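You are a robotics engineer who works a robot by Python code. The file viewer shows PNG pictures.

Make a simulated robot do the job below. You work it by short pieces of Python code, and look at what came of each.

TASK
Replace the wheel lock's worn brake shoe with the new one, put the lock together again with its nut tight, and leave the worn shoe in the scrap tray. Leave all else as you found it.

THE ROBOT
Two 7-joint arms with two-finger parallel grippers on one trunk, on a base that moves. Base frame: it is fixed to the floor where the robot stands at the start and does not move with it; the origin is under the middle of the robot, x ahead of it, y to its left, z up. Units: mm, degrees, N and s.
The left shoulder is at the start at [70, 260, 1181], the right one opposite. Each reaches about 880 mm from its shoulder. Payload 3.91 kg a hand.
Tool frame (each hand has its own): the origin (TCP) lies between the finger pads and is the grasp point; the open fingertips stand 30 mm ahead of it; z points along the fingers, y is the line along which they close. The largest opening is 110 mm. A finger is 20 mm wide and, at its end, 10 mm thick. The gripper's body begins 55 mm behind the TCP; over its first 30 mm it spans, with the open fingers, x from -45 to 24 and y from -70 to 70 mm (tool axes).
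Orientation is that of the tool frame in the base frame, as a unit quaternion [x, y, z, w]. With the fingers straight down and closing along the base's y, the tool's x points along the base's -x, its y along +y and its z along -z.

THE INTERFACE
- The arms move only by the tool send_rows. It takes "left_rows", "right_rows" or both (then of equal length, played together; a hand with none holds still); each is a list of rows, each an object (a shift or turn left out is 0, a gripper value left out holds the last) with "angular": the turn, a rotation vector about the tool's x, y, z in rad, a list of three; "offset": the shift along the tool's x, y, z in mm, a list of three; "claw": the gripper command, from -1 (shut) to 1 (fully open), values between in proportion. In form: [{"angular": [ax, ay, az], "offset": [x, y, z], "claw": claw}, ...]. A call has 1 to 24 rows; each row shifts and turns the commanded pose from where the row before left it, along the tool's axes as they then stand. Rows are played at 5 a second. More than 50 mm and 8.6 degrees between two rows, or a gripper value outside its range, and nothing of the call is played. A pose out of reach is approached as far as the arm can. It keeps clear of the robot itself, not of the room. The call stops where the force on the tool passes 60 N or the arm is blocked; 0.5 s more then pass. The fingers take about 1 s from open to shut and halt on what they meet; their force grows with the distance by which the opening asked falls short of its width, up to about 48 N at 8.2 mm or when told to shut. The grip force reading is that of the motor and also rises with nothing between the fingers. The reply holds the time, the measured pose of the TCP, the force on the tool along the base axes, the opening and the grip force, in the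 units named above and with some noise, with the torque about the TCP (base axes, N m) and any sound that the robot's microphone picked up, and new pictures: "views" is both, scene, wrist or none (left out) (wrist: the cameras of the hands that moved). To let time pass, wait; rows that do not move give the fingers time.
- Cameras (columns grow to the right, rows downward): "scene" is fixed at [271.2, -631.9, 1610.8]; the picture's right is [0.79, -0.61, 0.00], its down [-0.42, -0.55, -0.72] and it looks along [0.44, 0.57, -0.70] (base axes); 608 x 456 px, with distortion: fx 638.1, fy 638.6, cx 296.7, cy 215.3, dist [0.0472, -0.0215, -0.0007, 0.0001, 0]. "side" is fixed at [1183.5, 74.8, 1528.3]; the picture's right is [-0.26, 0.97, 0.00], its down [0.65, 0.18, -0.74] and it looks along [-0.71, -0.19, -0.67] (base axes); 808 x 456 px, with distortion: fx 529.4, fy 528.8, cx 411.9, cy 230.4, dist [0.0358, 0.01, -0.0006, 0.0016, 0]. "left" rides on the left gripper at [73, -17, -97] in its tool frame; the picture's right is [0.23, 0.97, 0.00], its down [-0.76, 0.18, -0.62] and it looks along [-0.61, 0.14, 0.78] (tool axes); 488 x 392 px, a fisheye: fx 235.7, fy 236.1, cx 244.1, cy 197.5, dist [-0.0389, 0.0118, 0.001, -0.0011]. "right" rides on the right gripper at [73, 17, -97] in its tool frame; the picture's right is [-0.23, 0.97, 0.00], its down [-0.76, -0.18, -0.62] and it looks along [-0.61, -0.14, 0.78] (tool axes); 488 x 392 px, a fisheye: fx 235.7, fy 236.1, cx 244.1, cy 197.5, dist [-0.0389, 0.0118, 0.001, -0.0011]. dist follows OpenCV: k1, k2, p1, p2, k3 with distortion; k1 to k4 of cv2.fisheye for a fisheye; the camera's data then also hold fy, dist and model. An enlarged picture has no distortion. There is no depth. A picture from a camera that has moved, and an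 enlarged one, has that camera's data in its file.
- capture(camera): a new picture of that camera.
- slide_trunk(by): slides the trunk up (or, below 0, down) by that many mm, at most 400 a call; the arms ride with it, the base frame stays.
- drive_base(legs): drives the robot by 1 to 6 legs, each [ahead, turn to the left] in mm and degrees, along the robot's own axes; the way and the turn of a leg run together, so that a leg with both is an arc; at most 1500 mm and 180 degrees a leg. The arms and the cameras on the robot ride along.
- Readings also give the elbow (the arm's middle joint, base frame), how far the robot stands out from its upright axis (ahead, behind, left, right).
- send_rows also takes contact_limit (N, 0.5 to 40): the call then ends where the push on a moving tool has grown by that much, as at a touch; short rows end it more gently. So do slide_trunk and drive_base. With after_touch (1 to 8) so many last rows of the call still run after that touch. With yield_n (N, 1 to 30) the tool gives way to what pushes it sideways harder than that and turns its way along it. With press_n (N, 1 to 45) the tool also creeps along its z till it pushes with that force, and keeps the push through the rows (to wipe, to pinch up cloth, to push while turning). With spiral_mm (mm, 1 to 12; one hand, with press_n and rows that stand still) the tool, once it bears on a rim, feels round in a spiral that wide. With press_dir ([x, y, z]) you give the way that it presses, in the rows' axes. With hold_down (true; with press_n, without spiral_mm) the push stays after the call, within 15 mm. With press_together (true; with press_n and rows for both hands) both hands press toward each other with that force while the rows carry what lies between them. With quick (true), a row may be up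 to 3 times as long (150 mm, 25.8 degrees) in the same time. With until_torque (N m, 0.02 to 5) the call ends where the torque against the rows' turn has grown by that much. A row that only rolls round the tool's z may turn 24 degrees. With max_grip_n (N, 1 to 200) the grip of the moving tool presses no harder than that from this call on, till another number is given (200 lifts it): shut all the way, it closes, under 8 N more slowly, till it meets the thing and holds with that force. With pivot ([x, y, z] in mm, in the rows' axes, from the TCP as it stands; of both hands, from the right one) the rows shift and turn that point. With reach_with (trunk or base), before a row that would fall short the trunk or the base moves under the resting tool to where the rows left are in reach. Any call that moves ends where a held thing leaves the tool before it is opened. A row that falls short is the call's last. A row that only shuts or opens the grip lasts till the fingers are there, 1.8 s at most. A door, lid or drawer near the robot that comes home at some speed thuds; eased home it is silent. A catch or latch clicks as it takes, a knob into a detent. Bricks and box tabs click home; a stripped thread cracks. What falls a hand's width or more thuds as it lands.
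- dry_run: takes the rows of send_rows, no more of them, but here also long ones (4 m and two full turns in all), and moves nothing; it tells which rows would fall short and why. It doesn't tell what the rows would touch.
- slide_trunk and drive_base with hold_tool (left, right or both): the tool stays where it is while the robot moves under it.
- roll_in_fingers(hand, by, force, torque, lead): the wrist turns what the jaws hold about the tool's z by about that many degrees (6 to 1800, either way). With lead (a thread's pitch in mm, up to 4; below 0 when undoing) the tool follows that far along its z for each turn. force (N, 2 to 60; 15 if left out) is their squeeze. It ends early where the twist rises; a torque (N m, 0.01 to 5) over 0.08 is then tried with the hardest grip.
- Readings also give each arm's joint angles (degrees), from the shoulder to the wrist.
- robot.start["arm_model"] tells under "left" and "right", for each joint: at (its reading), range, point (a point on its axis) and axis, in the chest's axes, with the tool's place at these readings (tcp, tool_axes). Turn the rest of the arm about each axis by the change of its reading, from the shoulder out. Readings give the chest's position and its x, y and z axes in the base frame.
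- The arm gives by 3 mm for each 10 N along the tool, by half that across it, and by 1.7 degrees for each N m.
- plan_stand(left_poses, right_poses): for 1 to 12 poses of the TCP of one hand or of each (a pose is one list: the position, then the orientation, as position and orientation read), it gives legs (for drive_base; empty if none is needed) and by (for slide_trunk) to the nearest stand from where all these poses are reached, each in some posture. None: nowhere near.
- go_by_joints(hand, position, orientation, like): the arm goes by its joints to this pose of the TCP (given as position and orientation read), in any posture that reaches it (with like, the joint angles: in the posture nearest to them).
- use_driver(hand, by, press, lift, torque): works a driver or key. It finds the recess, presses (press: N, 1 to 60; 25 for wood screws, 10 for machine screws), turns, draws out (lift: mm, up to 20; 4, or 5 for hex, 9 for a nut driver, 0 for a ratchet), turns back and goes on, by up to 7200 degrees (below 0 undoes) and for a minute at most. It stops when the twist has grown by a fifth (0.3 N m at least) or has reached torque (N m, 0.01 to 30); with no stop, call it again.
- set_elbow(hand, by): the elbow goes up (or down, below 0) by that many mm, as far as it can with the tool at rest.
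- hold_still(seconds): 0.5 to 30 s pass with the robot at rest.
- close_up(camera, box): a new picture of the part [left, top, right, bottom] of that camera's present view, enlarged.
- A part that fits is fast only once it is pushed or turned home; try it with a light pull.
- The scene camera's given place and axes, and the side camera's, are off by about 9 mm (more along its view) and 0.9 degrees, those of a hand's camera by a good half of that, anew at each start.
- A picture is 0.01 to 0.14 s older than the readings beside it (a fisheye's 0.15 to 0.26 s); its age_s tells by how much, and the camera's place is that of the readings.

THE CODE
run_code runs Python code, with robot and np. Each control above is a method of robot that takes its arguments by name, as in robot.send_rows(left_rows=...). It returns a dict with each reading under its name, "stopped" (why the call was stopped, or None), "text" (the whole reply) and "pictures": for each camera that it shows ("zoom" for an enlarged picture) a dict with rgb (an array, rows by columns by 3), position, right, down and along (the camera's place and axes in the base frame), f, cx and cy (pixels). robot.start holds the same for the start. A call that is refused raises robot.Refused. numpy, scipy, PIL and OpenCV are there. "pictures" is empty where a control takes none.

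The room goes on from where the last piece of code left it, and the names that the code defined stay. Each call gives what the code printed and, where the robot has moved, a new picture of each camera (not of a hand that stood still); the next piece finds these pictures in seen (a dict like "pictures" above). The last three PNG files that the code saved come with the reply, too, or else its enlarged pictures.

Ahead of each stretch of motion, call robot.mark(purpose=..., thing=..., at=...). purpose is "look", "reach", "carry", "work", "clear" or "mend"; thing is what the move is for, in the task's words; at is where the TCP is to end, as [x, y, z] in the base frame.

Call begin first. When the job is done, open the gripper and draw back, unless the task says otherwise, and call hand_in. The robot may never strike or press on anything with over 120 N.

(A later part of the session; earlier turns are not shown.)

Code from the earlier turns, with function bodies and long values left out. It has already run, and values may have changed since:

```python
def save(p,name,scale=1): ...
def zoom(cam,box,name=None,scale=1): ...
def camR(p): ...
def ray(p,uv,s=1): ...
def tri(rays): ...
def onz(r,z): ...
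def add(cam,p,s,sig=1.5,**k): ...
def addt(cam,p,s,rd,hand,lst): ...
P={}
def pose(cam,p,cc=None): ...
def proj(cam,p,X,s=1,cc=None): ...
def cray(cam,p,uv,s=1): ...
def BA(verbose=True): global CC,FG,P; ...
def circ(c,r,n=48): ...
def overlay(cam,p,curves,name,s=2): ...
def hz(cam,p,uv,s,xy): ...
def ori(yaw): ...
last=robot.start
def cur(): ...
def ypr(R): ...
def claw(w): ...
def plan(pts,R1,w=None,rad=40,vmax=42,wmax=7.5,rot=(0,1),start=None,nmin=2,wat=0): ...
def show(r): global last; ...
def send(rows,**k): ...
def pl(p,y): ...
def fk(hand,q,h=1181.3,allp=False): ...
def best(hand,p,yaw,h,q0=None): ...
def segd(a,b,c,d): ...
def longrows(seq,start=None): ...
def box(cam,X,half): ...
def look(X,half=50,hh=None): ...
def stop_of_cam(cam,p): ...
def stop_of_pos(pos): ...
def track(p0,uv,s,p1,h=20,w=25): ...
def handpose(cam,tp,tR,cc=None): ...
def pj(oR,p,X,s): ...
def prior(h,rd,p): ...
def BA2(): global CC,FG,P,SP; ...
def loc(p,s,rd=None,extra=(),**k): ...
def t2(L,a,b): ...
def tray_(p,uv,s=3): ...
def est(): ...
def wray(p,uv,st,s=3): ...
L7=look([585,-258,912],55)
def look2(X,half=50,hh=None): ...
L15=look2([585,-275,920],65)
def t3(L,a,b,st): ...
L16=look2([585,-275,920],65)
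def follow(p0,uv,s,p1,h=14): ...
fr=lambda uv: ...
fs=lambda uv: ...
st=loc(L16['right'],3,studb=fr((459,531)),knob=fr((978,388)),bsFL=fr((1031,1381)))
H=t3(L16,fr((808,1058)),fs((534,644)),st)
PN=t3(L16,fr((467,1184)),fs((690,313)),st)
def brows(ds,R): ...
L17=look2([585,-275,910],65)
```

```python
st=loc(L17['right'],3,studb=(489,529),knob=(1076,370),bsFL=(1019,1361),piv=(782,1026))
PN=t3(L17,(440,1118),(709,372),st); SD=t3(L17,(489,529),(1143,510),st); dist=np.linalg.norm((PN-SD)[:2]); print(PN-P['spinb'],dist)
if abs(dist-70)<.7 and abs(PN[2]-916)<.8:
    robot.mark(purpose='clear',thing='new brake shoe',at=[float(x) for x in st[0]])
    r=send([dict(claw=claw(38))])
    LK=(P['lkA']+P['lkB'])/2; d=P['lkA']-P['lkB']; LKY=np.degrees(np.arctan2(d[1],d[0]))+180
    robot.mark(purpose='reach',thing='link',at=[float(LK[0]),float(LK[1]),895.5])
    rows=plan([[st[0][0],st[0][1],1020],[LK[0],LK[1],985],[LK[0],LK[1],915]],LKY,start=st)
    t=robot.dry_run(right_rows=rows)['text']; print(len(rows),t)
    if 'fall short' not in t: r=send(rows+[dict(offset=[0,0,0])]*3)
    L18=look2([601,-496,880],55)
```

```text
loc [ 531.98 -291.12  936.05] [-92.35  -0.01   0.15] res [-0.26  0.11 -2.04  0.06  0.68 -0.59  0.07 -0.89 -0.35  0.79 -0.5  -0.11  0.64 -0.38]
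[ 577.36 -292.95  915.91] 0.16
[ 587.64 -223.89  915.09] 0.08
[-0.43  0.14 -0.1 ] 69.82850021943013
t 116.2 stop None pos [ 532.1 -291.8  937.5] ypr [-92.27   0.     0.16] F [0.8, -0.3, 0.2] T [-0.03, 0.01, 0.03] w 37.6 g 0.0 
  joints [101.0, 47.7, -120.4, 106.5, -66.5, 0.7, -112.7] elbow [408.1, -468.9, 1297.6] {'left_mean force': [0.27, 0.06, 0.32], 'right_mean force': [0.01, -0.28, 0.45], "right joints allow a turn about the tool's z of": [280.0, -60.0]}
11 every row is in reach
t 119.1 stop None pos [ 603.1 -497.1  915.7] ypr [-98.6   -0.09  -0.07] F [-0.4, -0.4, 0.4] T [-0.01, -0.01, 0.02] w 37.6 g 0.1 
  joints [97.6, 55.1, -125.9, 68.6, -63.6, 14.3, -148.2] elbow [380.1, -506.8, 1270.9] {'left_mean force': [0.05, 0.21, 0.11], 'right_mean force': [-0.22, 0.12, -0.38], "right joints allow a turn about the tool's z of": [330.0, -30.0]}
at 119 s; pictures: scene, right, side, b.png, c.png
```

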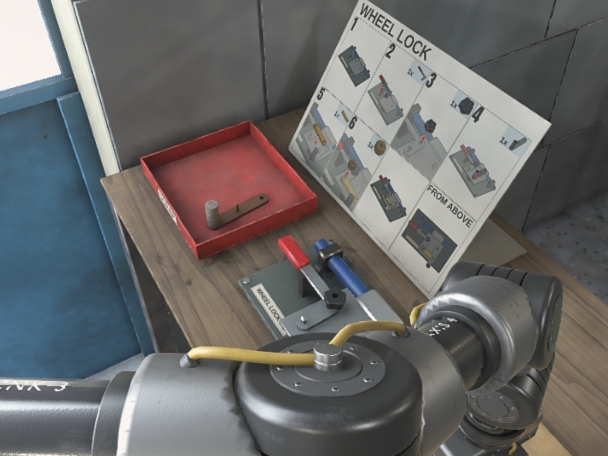

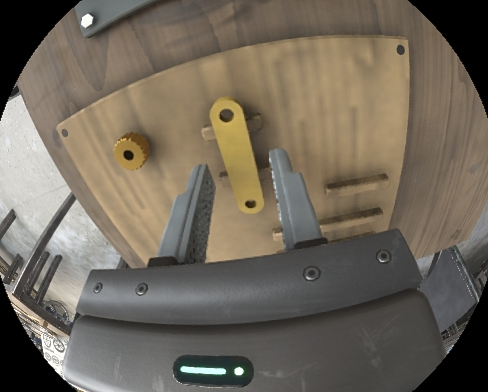

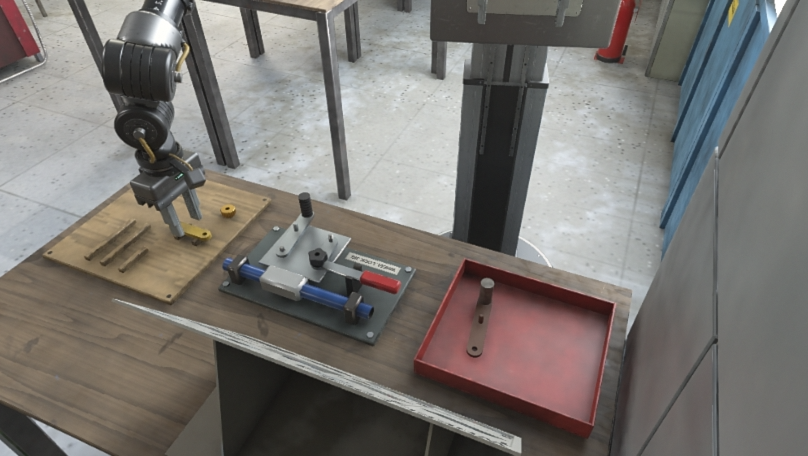

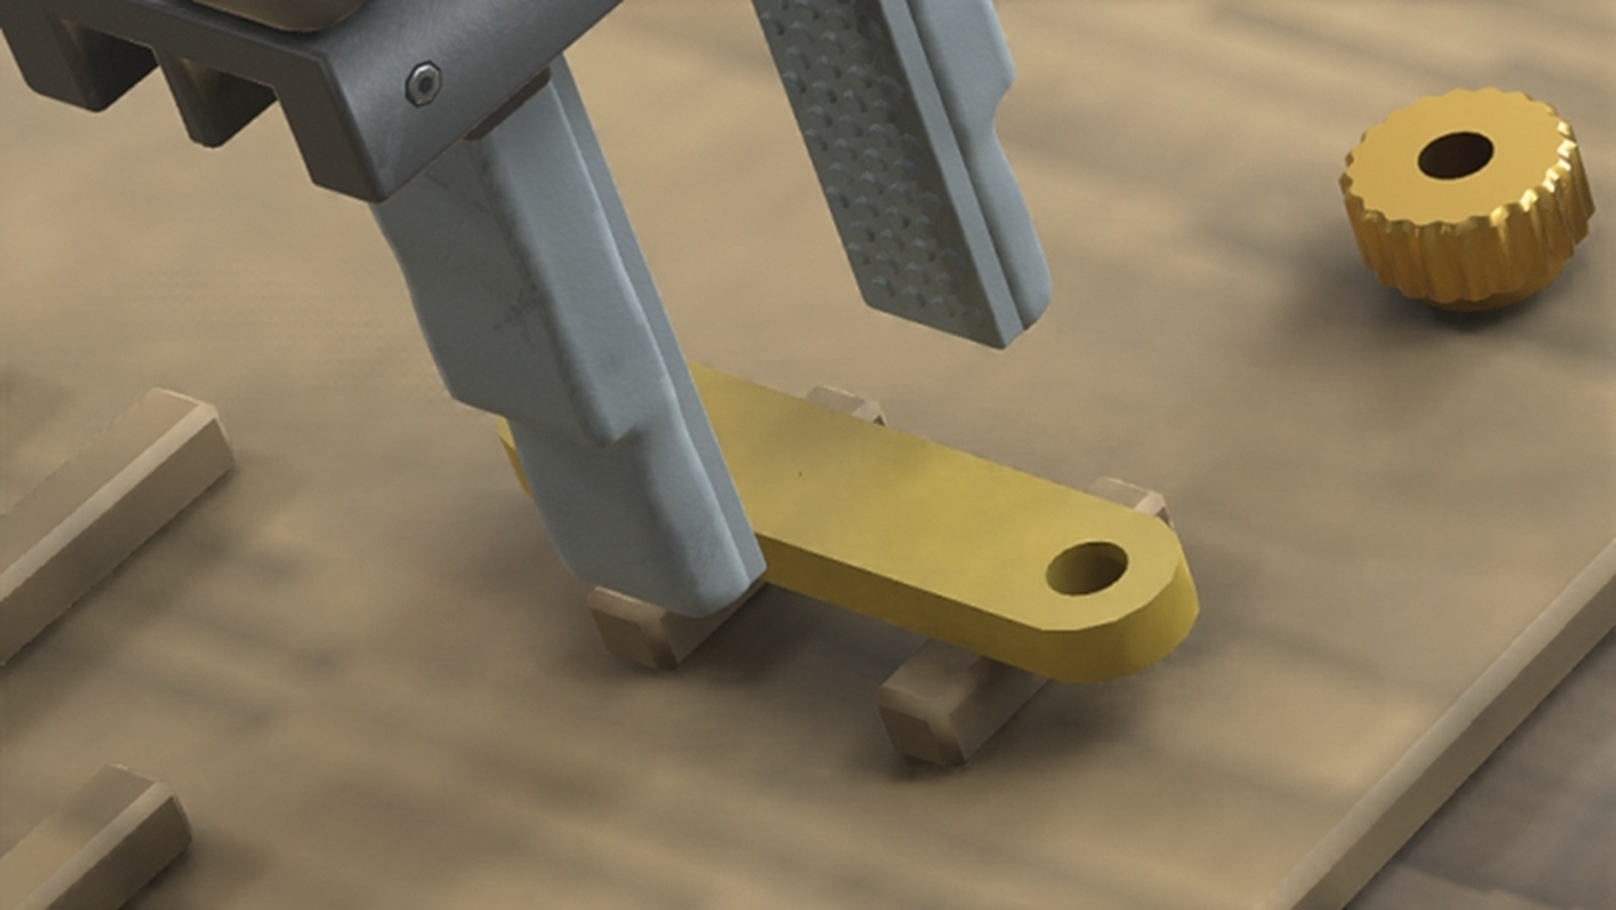

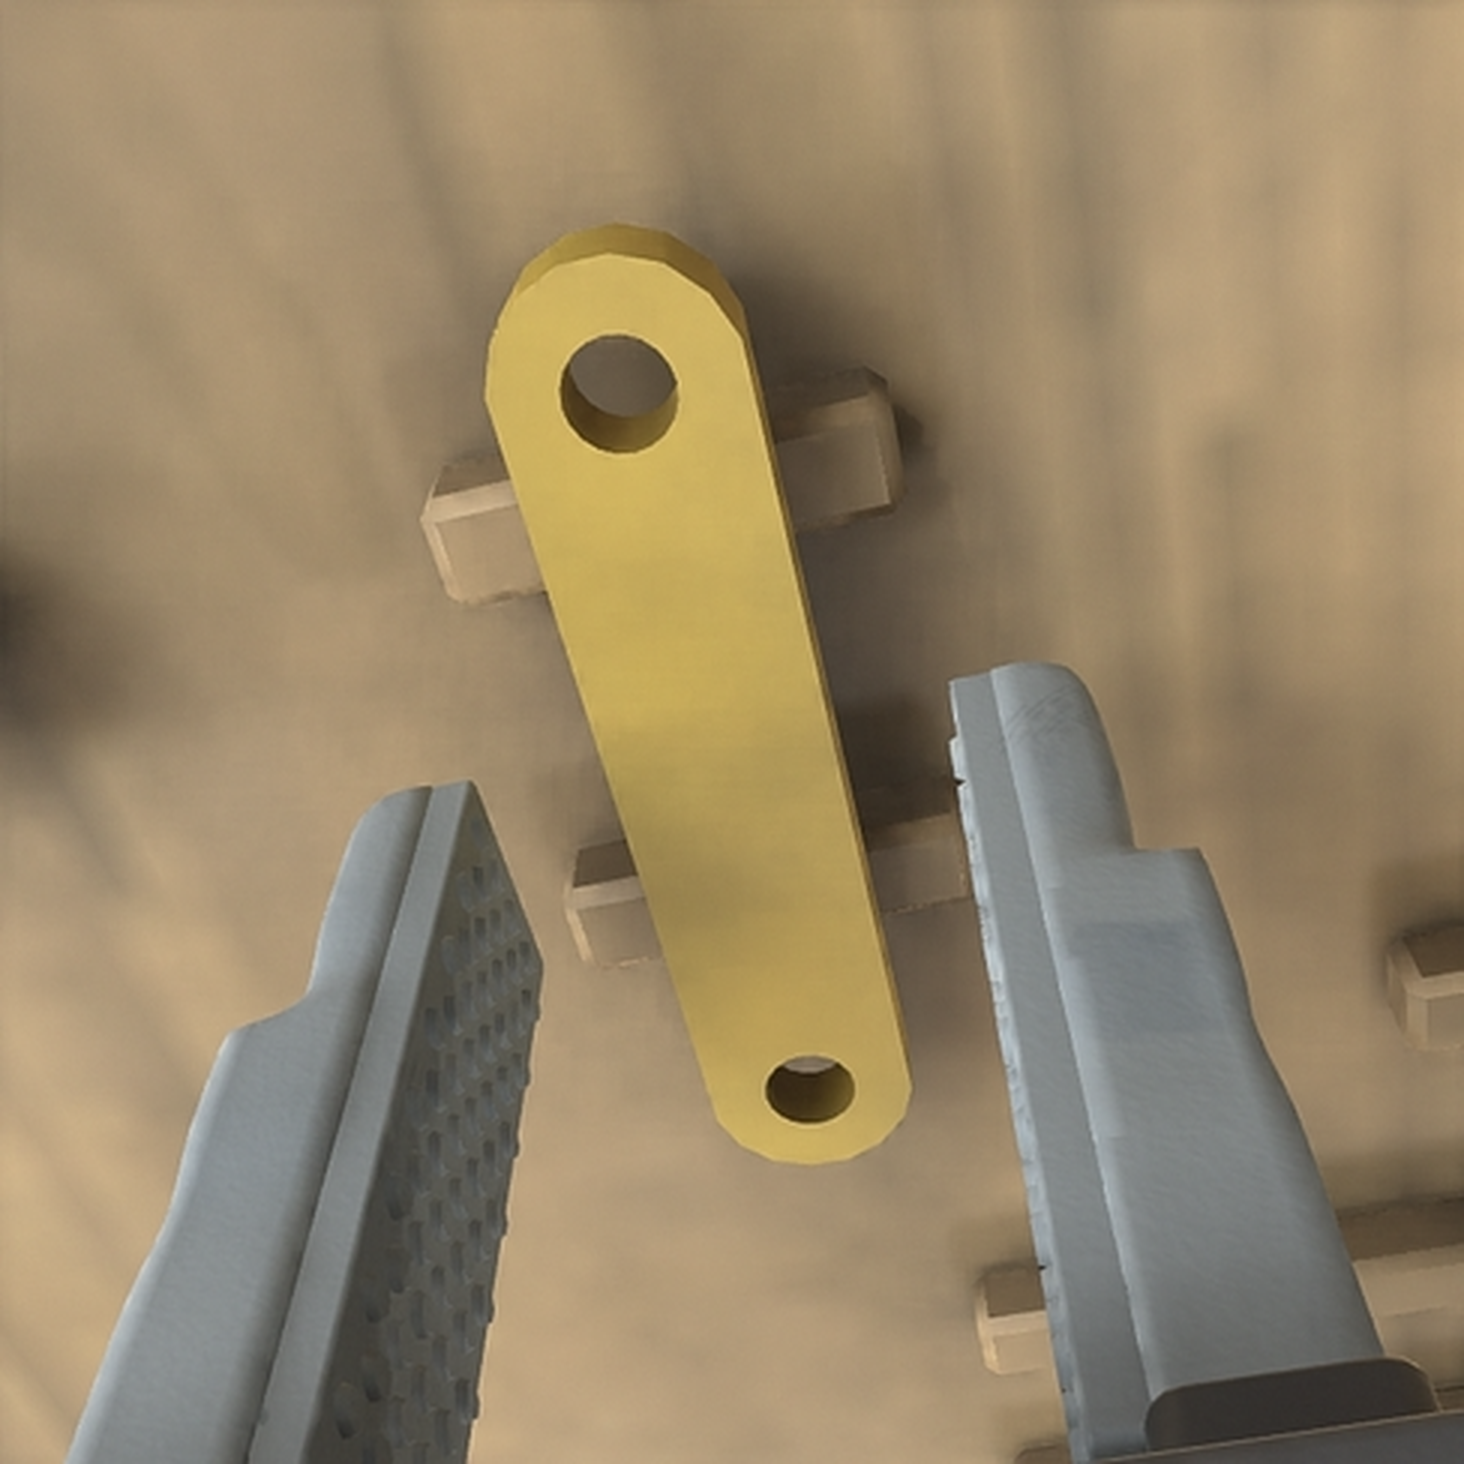

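```python
LC=zoom('side',box('side',[590,-265,912],45),'a.png',2)
st=loc(L18['right'],3,lkA=(619,395),lkB=(810,1090),extra=[('side',L18['side'],1,-1,(1002,350)),('side',L18['side'],-1,-1,(864,303))])
G=np.r_[LK[:2],896.5]
r=send(plan([G],LKY,start=st,vmax=8)+[dict(claw=-1)])
if r['stopped'] is None and 17<r['right_gripper_width']<21:
    LM=(PN+SD)/2; d=SD-PN; LY=np.degrees(np.arctan2(d[1],d[0]))+180; print(LM,LY)
    robot.mark(purpose='carry',thing='link',at=[float(LM[0]),float(LM[1]),927.6])
    rows=plan([[G[0],G[1],975],[LM[0],LM[1],998],[LM[0],LM[1],949]],LY,start=(G,est()[1]))
    t=robot.dry_run(right_rows=rows)['text']; print(len(rows),t)
    if 'fall short' not in t: r=send(rows+[dict(offset=[0,0,0])]*4)
L19=look2([590,-255,922],55,58)
```

```text
loc [ 602.25 -495.23  914.98] [-98.49  -0.1   -0.02] res [ 0.68  1.24 -1.17  0.74  0.12  0.34 -0.21  0.11 -0.57 -2.89  0.77  0.26  1.72  1.51]
t 121.0 stop None pos [ 600.5 -498.2  898.4] ypr [-99.01  -0.09  -0.07] F [-0.7, 0.1, 0.0] T [0.02, 0.03, -0.01] w 19.1 g 48.3 
  joints [95.0, 54.6, -125.7, 67.1, -61.6, 14.4, -147.9] elbow [384.0, -504.6, 1265.2] {"right joints allow a turn about the tool's z of": [330.0, -30.0]}
[ 582.5  -258.42  915.5 ] 261.5321211773045
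11 every row is in reach
t 124.1 stop None pos [ 580.2 -259.3  950.5] ypr [-98.6   -0.07   0.09] F [-0.9, -0.9, -0.6] T [0.01, 0.0, -0.01] w 19.1 g 47.6 
  joints [100.0, 40.4, -117.2, 95.5, -68.7, 5.5, -109.3] elbow [435.6, -431.6, 1297.5] {'left_mean force': [-0.05, -0.21, 0.01], 'right_mean force': [-0.1, 0.11, -1.09], "right joints allow a turn about the tool's z of": [280.0, -70.0]}
at 124 s; pictures: scene, right, side, a.png, b.png, c.png
```

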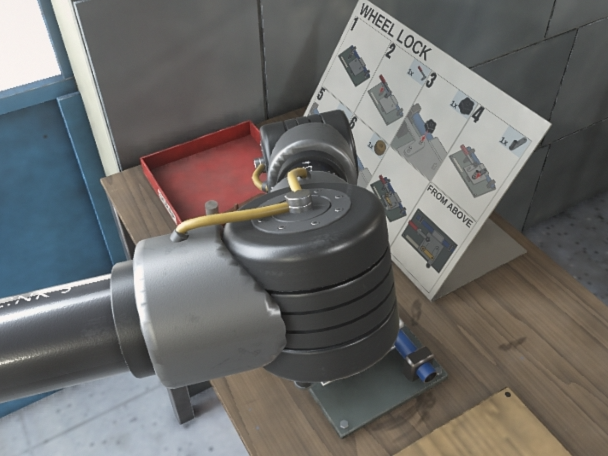

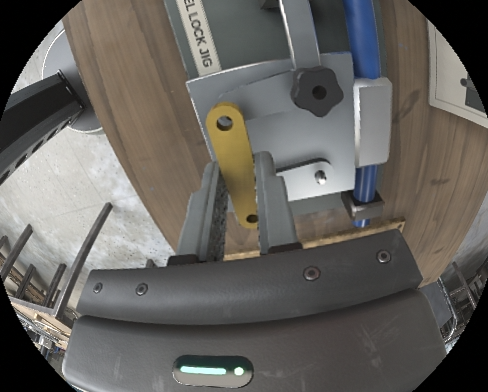

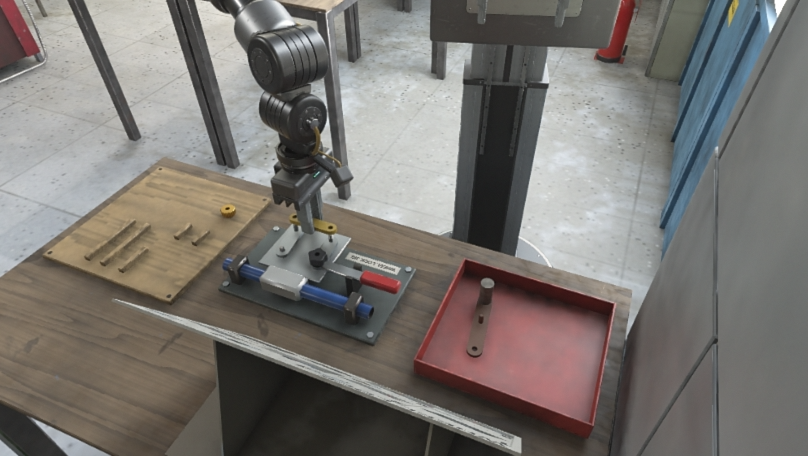

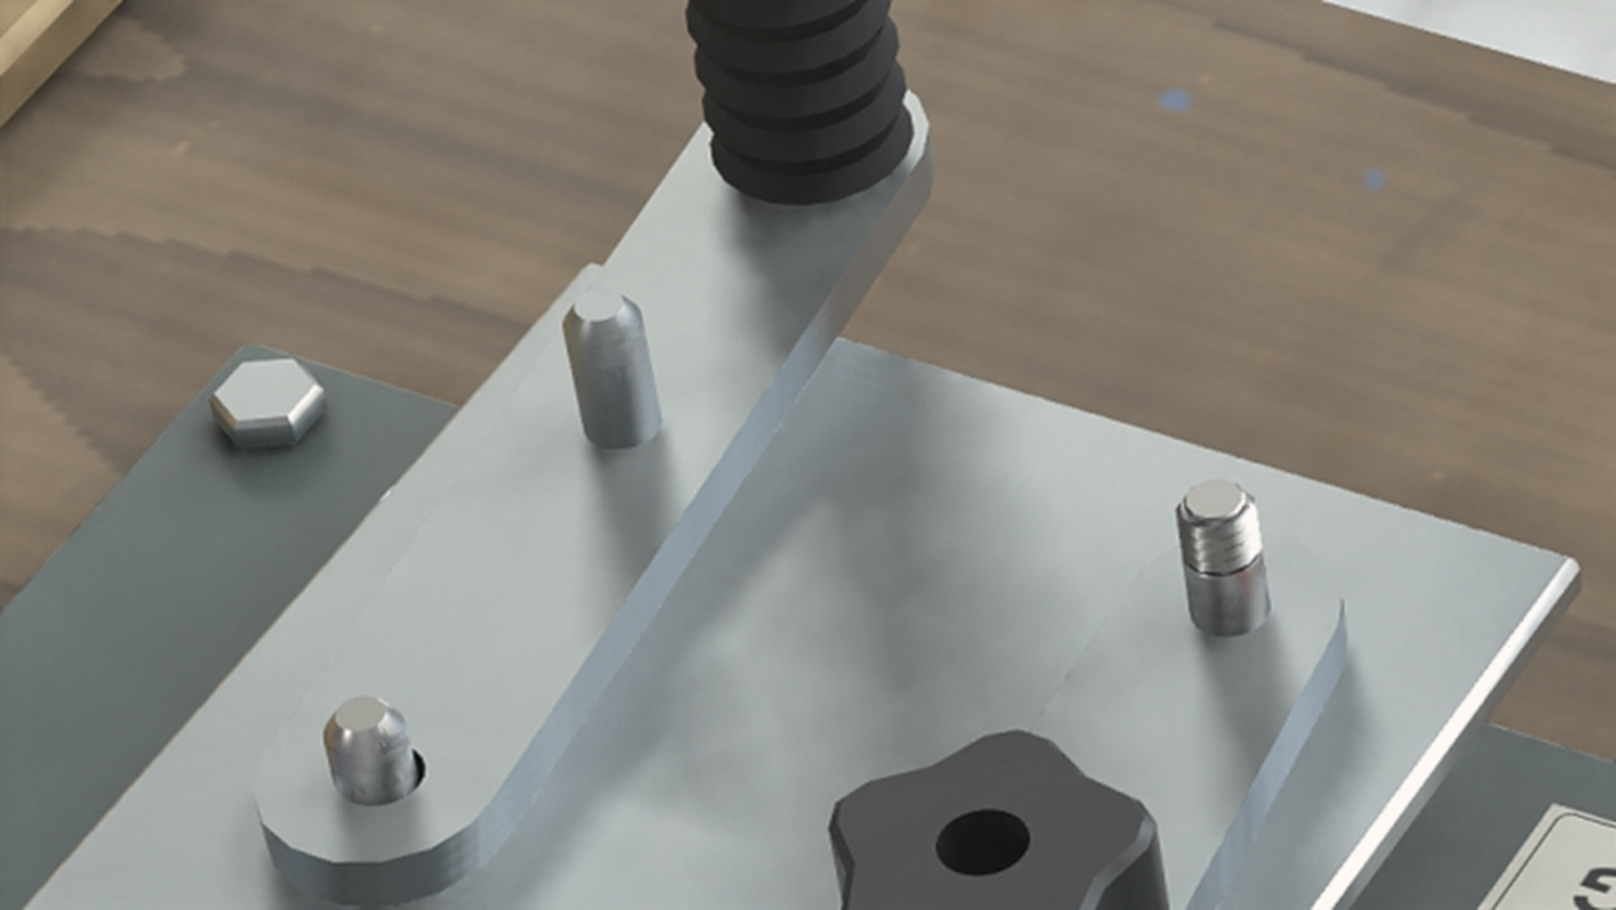

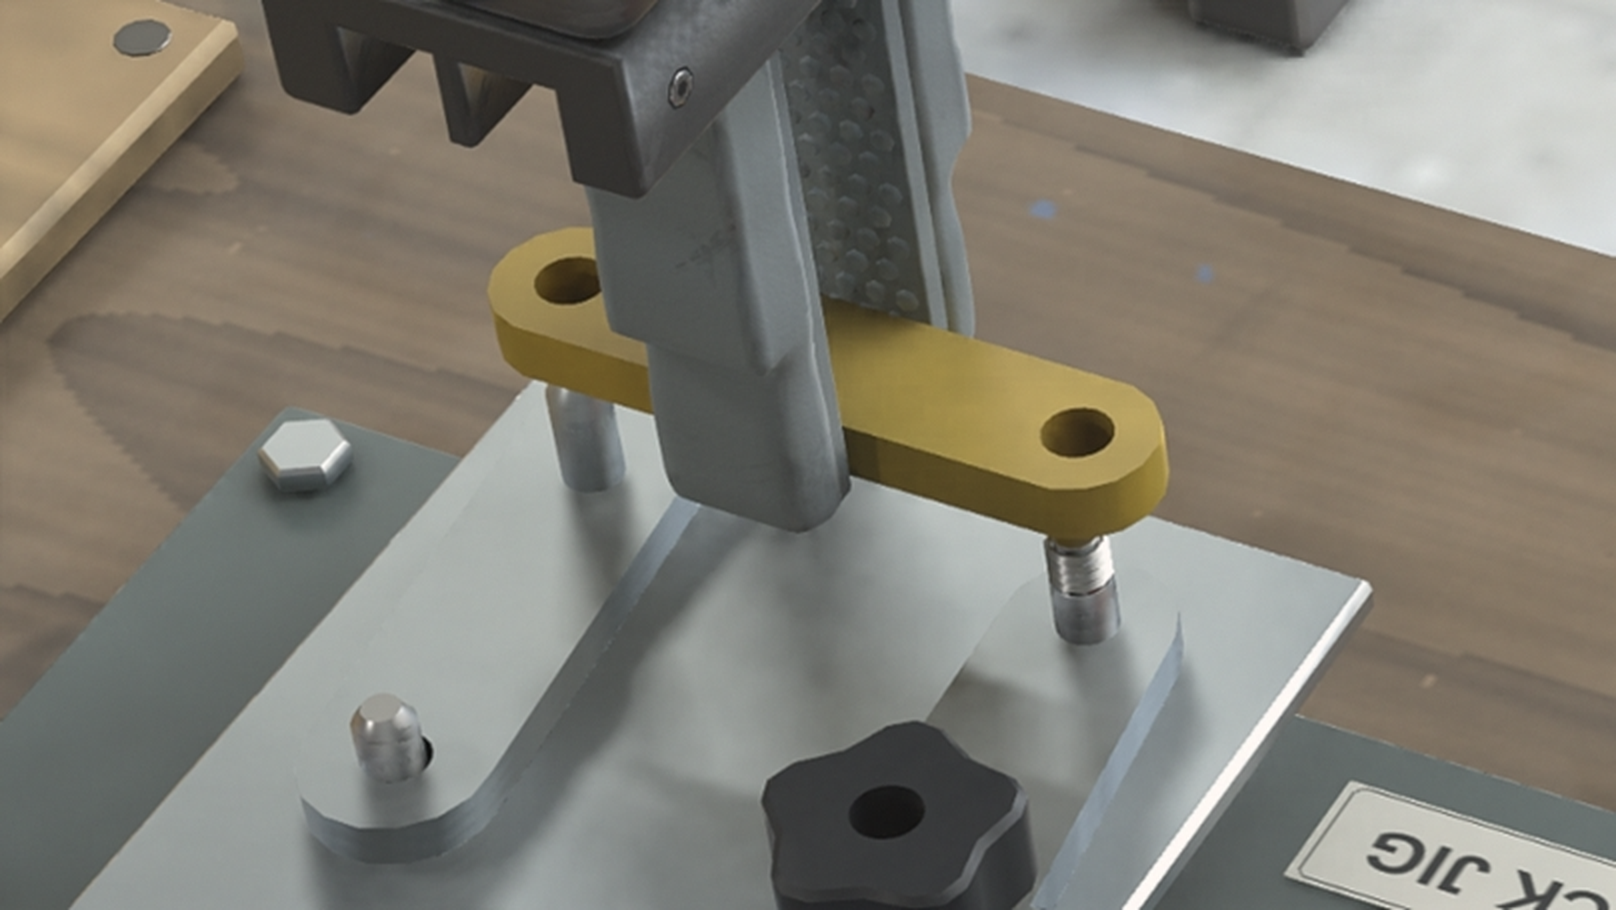

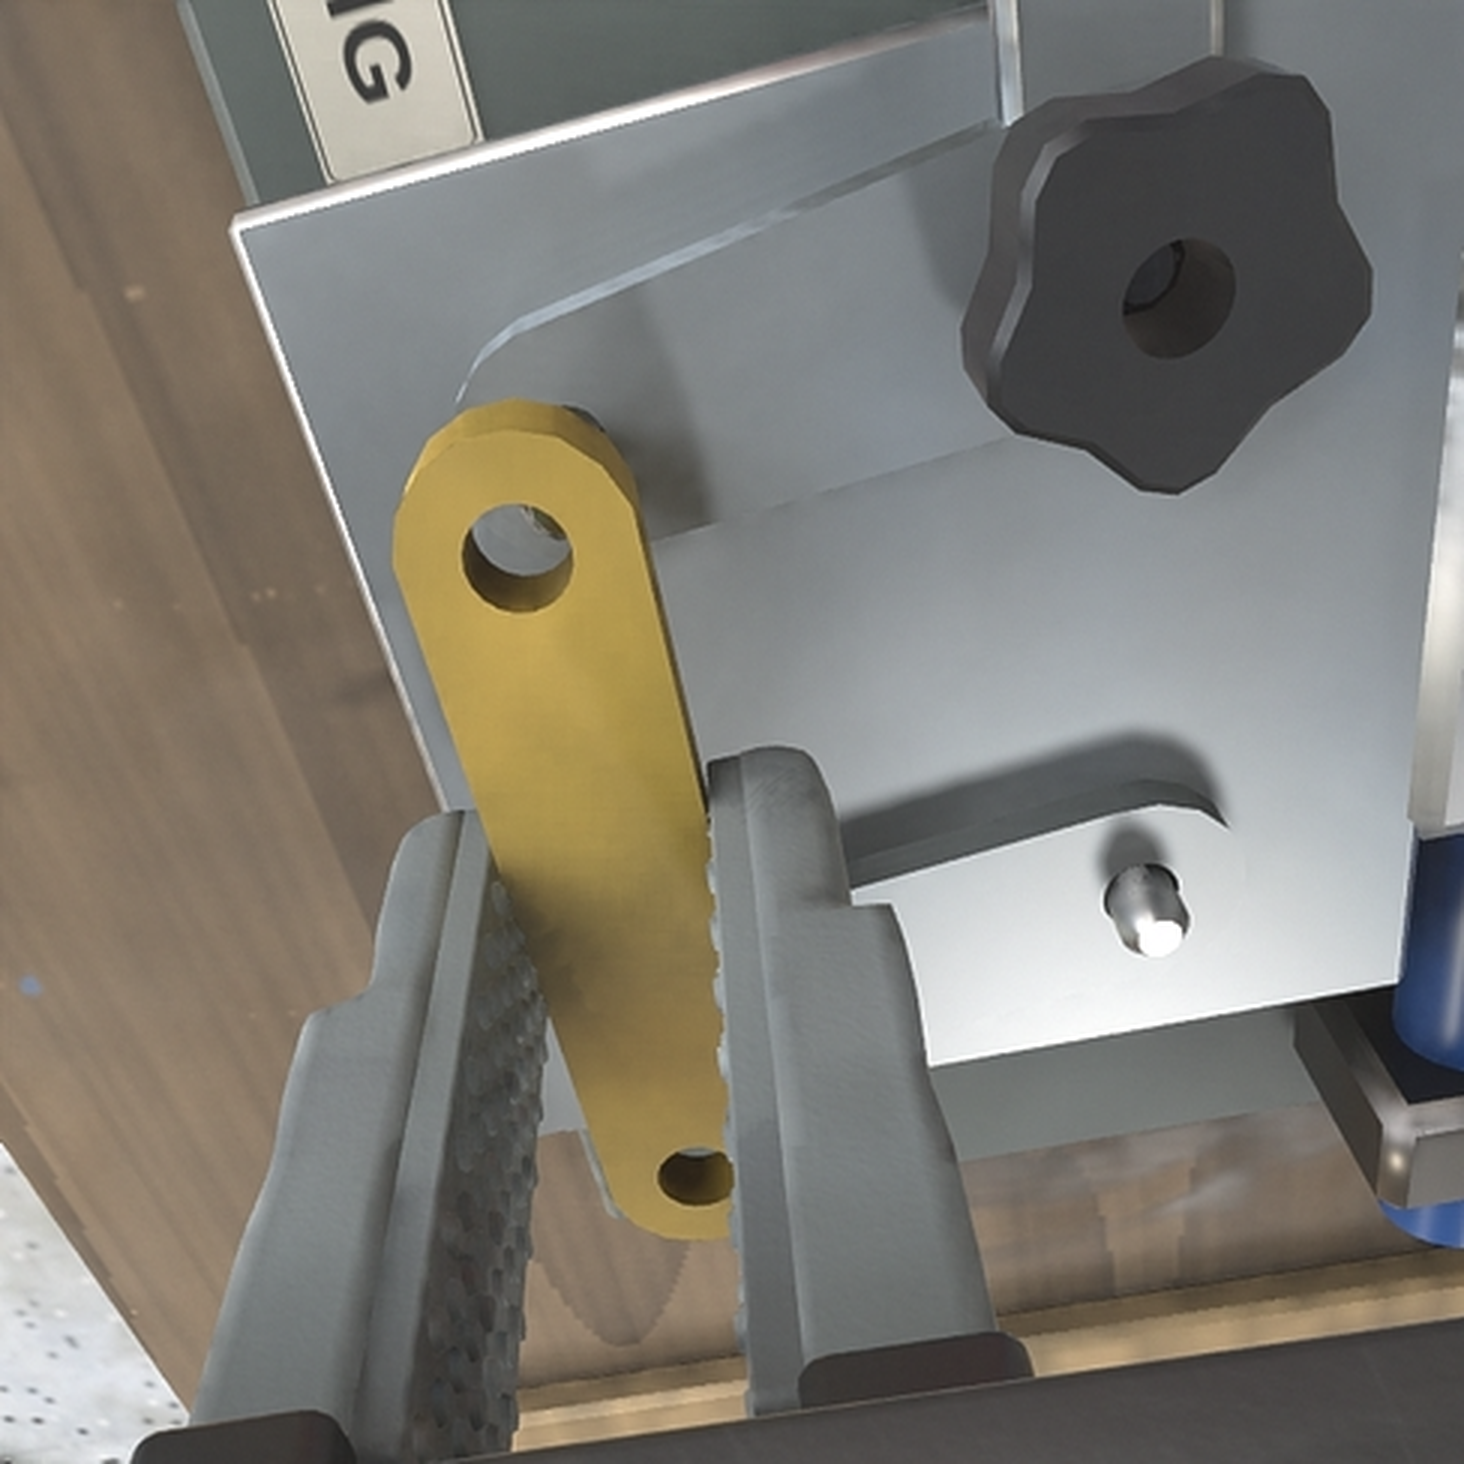

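```python
st17=loc(L17['right'],3,rd=L17['rd'],studb=(489,529),knob=(1076,370),bsFL=(1019,1361),piv=(782,1026))
P['pc'],e=tri([wray(L17['right'],(217,287),st17),wray(L7['right'],(225,104),SP[5]),cray('side',LC,(1564,559),2)]); print(P['pc'],e)
st=loc(L19['right'],3,knob=(1178,299),piv=(1161,937),pc=(243,231))
HA=t3(L19,(517,559),(1078,432),st); HB=t3(L19,(699,1176),(570,280),st)
SD2=onz(cray('side',LC,(1214,498),2),915.05); PN2=onz(cray('side',LC,(598,305),2),915.95); print(SD,SD2,PN,PN2)
print('A',HA-SD2,'B',HB-PN2,np.linalg.norm(HA-HB),st[1].inv().apply(HA-st[0]),st[1].inv().apply(HB-st[0]))
```

```text
loc [ 531.98 -291.12  936.05] [-92.35  -0.01   0.15] res [-0.26  0.11 -2.04  0.06  0.68 -0.59  0.07 -0.89 -0.35  0.79 -0.5  -0.11  0.64 -0.38]
[ 566.55 -197.12  893.89] [np.float64(0.3856951976035184), np.float64(0.35859968911785123), np.float64(0.2542586782853329)]
loc [ 579.75 -258.26  948.83] [-98.48   0.02   0.06] res [-0.09  1.38 -1.29  0.25  0.27  0.32  0.33 -0.27 -0.49 -0.65 -0.08  0.45]
[ 584.91 -222.86  929.18] 0.19
[ 574.79 -292.48  929.  ] 0.09
[ 587.64 -223.89  915.09] [ 587.59 -224.09  915.05] [ 577.36 -292.95  915.91] [ 577.7  -292.91  915.95]
A [-2.68  1.23 14.13] B [-2.91  0.43 13.05] 70.35425001927224 [35.77 -0.14 19.66] [-34.58   0.11  19.82]
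at 124 s; pictures: none, as the robot has not moved
```

```python
r=send(brows([[1,-.35,-.7],[1,-.35,-.9],[.75,-.25,-1],[0,0,-1.2]]+[[0,0,-2]]*7+[[0,0,-1]]*6,st[1]),contact_limit=6)
r=show(robot.hold_still(seconds=.5))
L20=look2([590,-255,908],55,58)
```

```text
t 128.4 stop stopped in row 17 (right hand): the force on the tool changed by as much as was asked; the commanded pose now lies on the row's line, as far along as the tool got pos [ 583.6 -260.1  929.1] ypr [-98.6   -0.24   0.1 ] F [-0.4, 0.5, -0.5] T [0.0, 0.06, 0.01] w 19.1 g 47.8 
  joints [97.4, 39.8, -117.6, 93.2, -66.9, 4.3, -110.7] elbow [437.3, -424.2, 1285.4] {"right joints allow a turn about the tool's z of": [280.0, -70.0], 'stopped in row 17 (right hand)': "the force on the tool changed by as much as was asked; the commanded pose now lies on the row's line, as far along as the tool got"}
t 128.9 stop None pos [ 583.6 -260.1  929.1] ypr [-98.6   -0.24   0.1 ] F [-0.4, 1.1, 0.2] T [-0.03, 0.05, 0.02] w 19.1 g 48.3 
  joints [97.4, 39.8, -117.6, 93.2, -66.9, 4.3, -110.7] elbow [437.3, -424.2, 1285.4] {'left_mean force': [0.13, -0.1, 0.01], 'right_mean force': [-0.27, 0.23, 1.12]}
at 129 s; pictures: scene, right, side, b.png, c.png
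```

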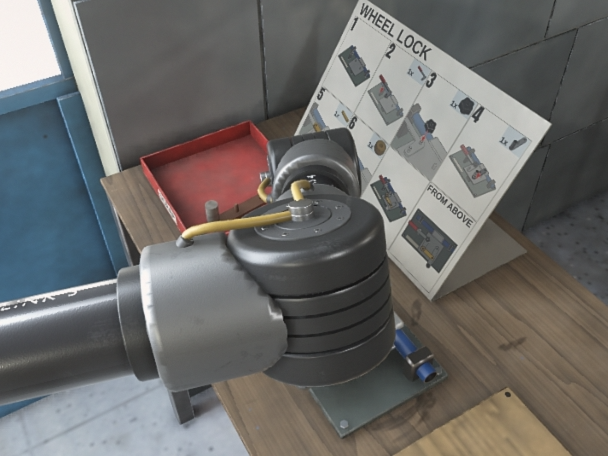

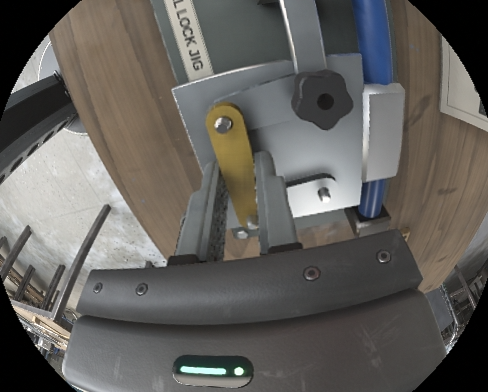

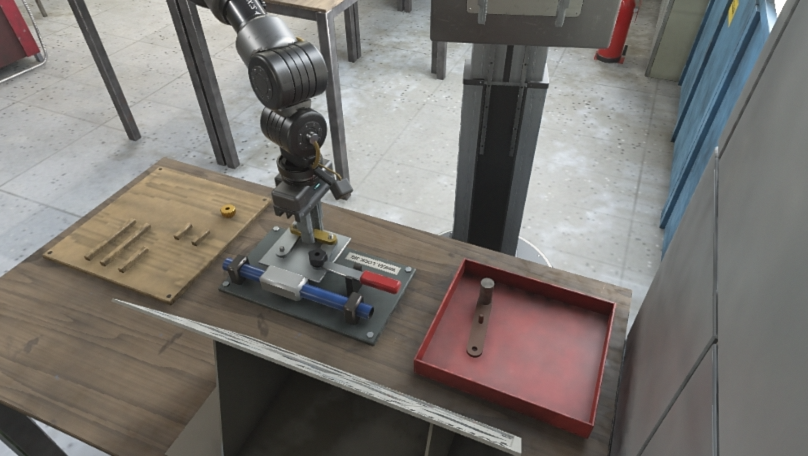

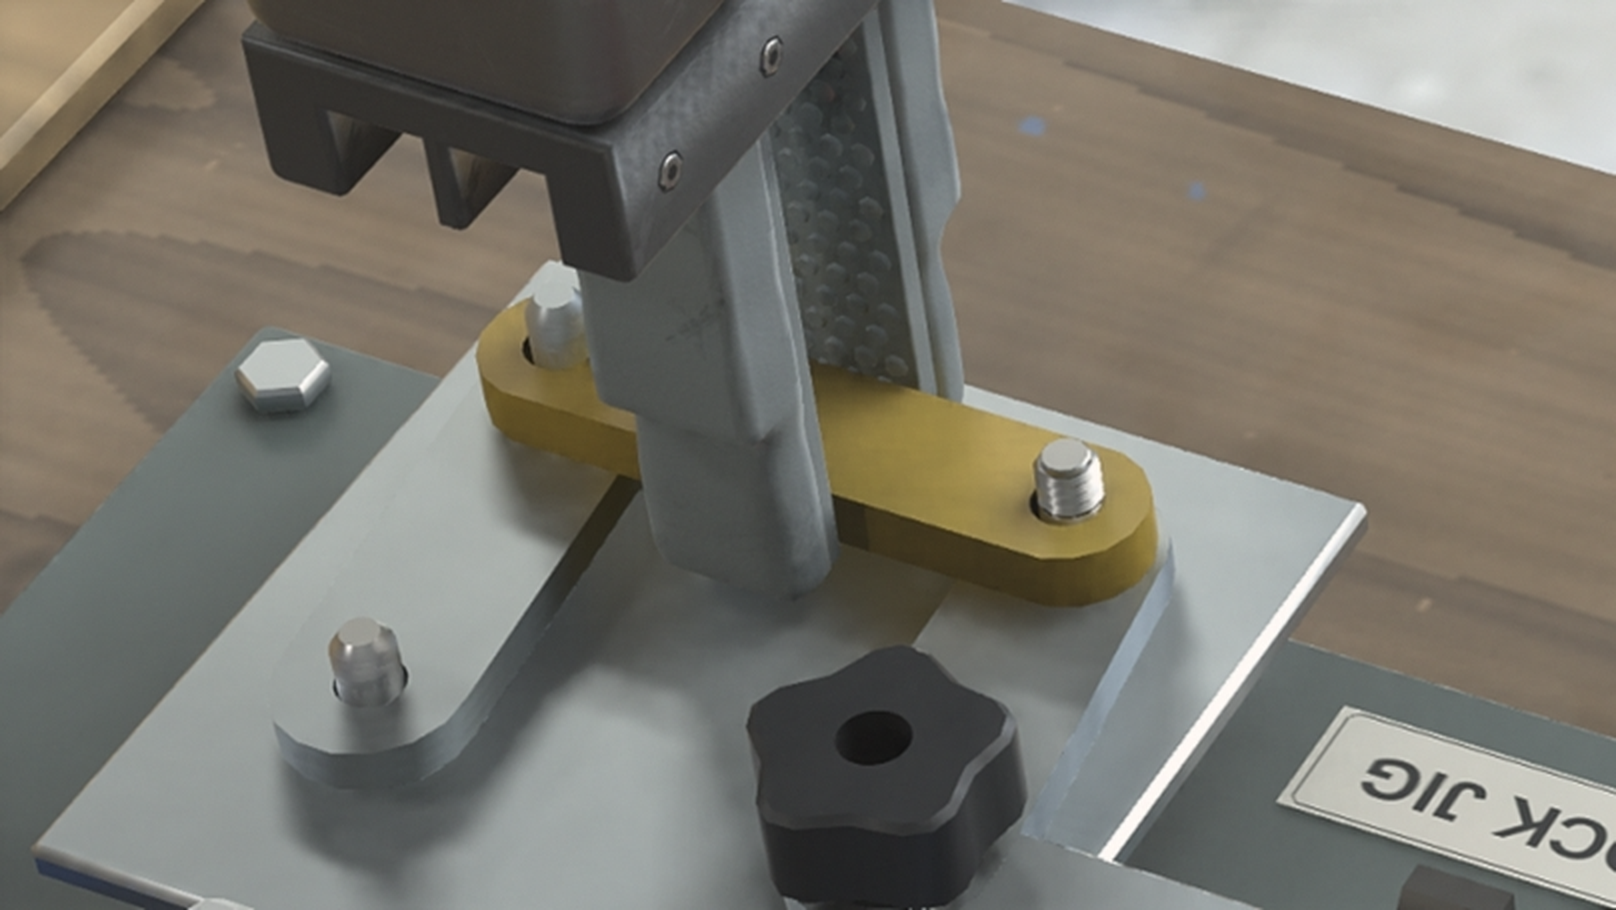

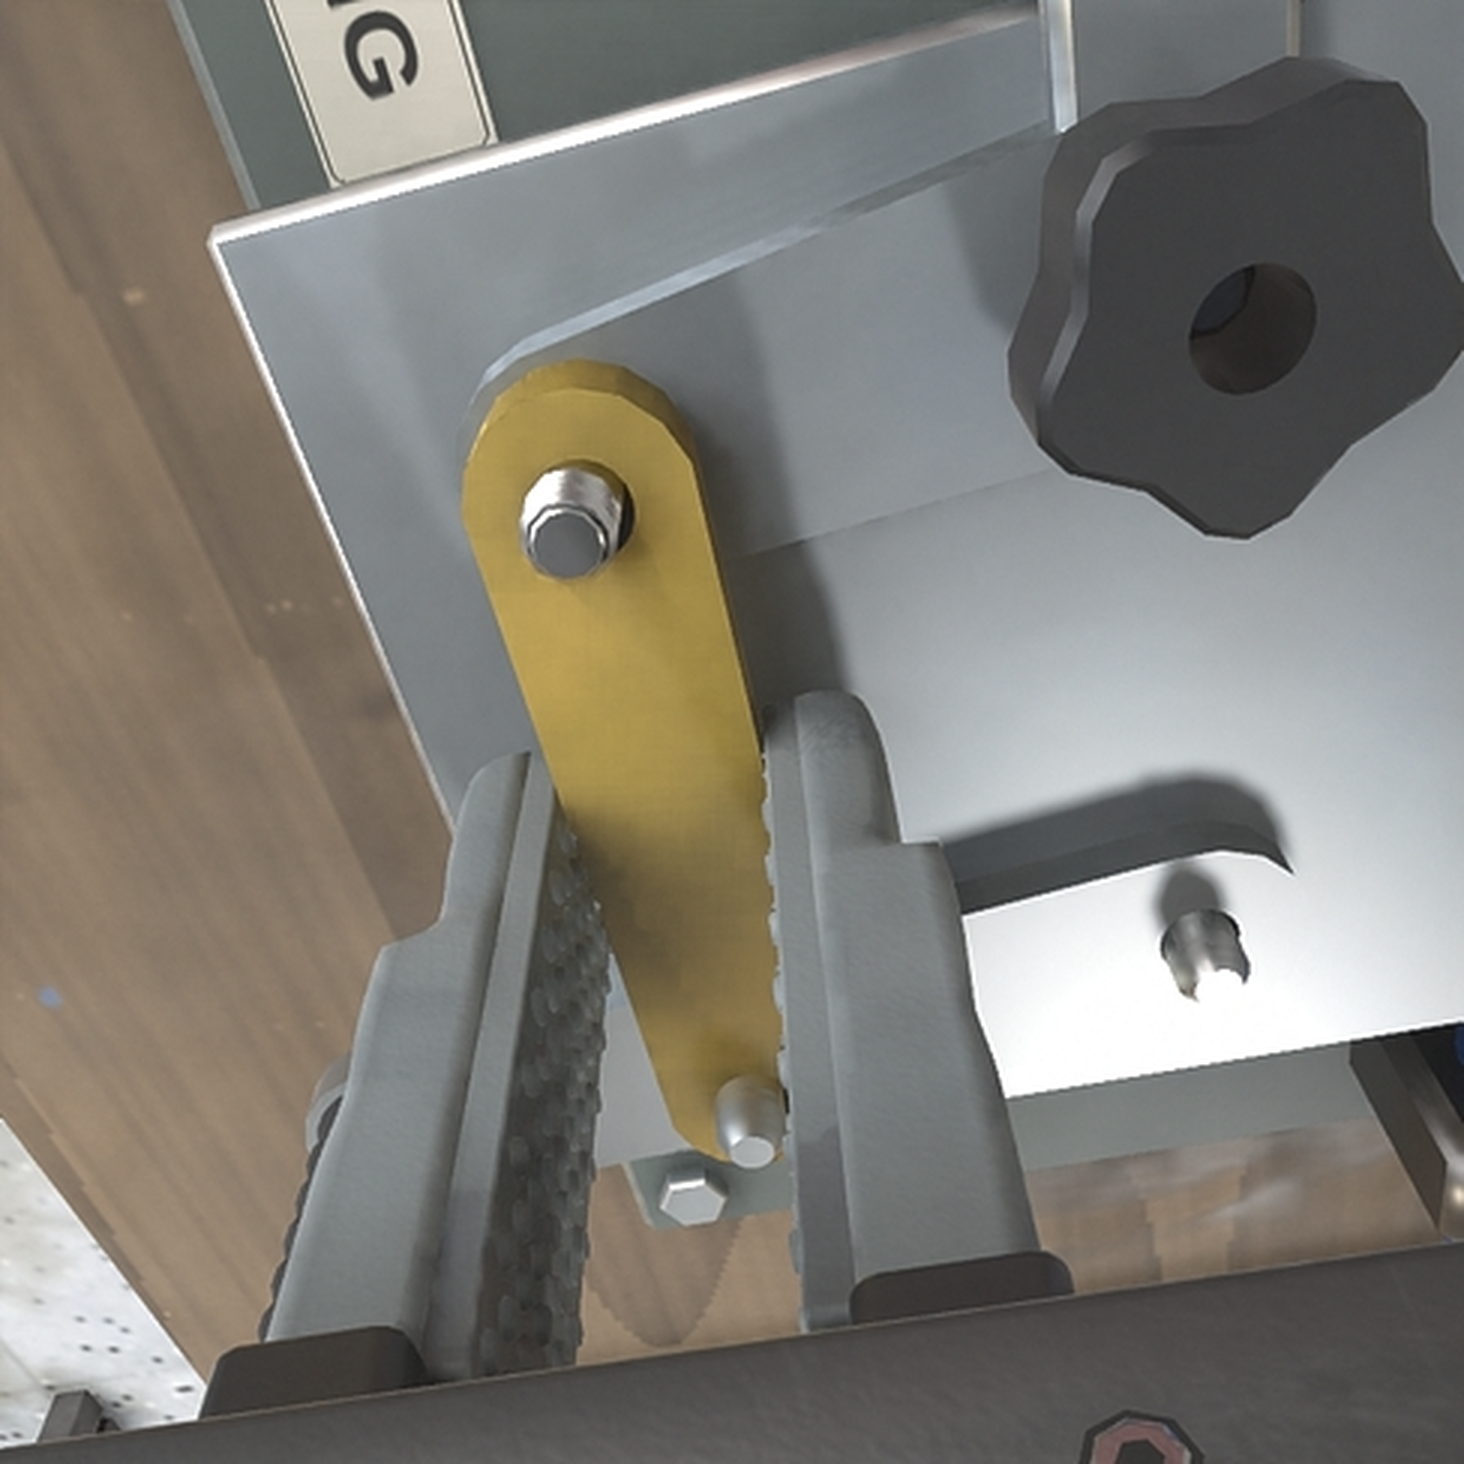

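```python
st=est()
robot.mark(purpose='clear',thing='link',at=[float(x) for x in st[0]])
r=send([dict(claw=claw(40))])
N=P['nutp']
robot.mark(purpose='reach',thing='nut',at=[float(N[0]),float(N[1]),893])
rows=plan([[st[0][0],st[0][1],1008],[N[0],N[1],988],[N[0],N[1],912]],261.5,start=st)
t=robot.dry_run(right_rows=rows)['text']; print(len(rows),t)
if 'fall short' not in t: r=send(rows+[dict(offset=[0,0,0])]*3)
L21=dict(side=zoom('side',box('side',[525,-455,880],45),'b.png',2),right=zoom('right',[120,90,300,215],'c.png',3),scene=zoom('scene',box('scene',[583,-258,908],45),'a.png',2),rd=last)
```

```text
t 129.7 stop None pos [ 583.8 -260.3  928.9] ypr [-98.6   -0.24   0.1 ] F [0.9, -0.3, -0.5] T [-0.01, 0.02, -0.01] w 39.8 g 0.0 
  joints [97.4, 39.8, -117.6, 93.1, -66.9, 4.4, -110.8] elbow [437.3, -424.2, 1285.4] {'left_mean force': [0.01, -0.15, 0.08], 'right_mean force': [-0.25, 0.46, 0.24], "right joints allow a turn about the tool's z of": [280.0, -70.0]}
11 every row is in reach
t 132.6 stop None pos [ 530.3 -459.5  910. ] ypr [-98.35   0.31  -0.19] F [0.7, -0.3, -0.2] T [-0.04, -0.02, 0.01] w 39.8 g 0.0 
  joints [101.9, 63.7, -127.1, 92.8, -63.4, 4.2, -135.5] elbow [340.1, -547.8, 1279.4] {'left_mean force': [-0.06, 0.12, 0.37], 'right_mean force': [-0.23, -0.04, -0.15], "right joints allow a turn about the tool's z of": [310.0, -40.0]}
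at 133 s; pictures: scene, right, side, b.png, c.png, a.png
```

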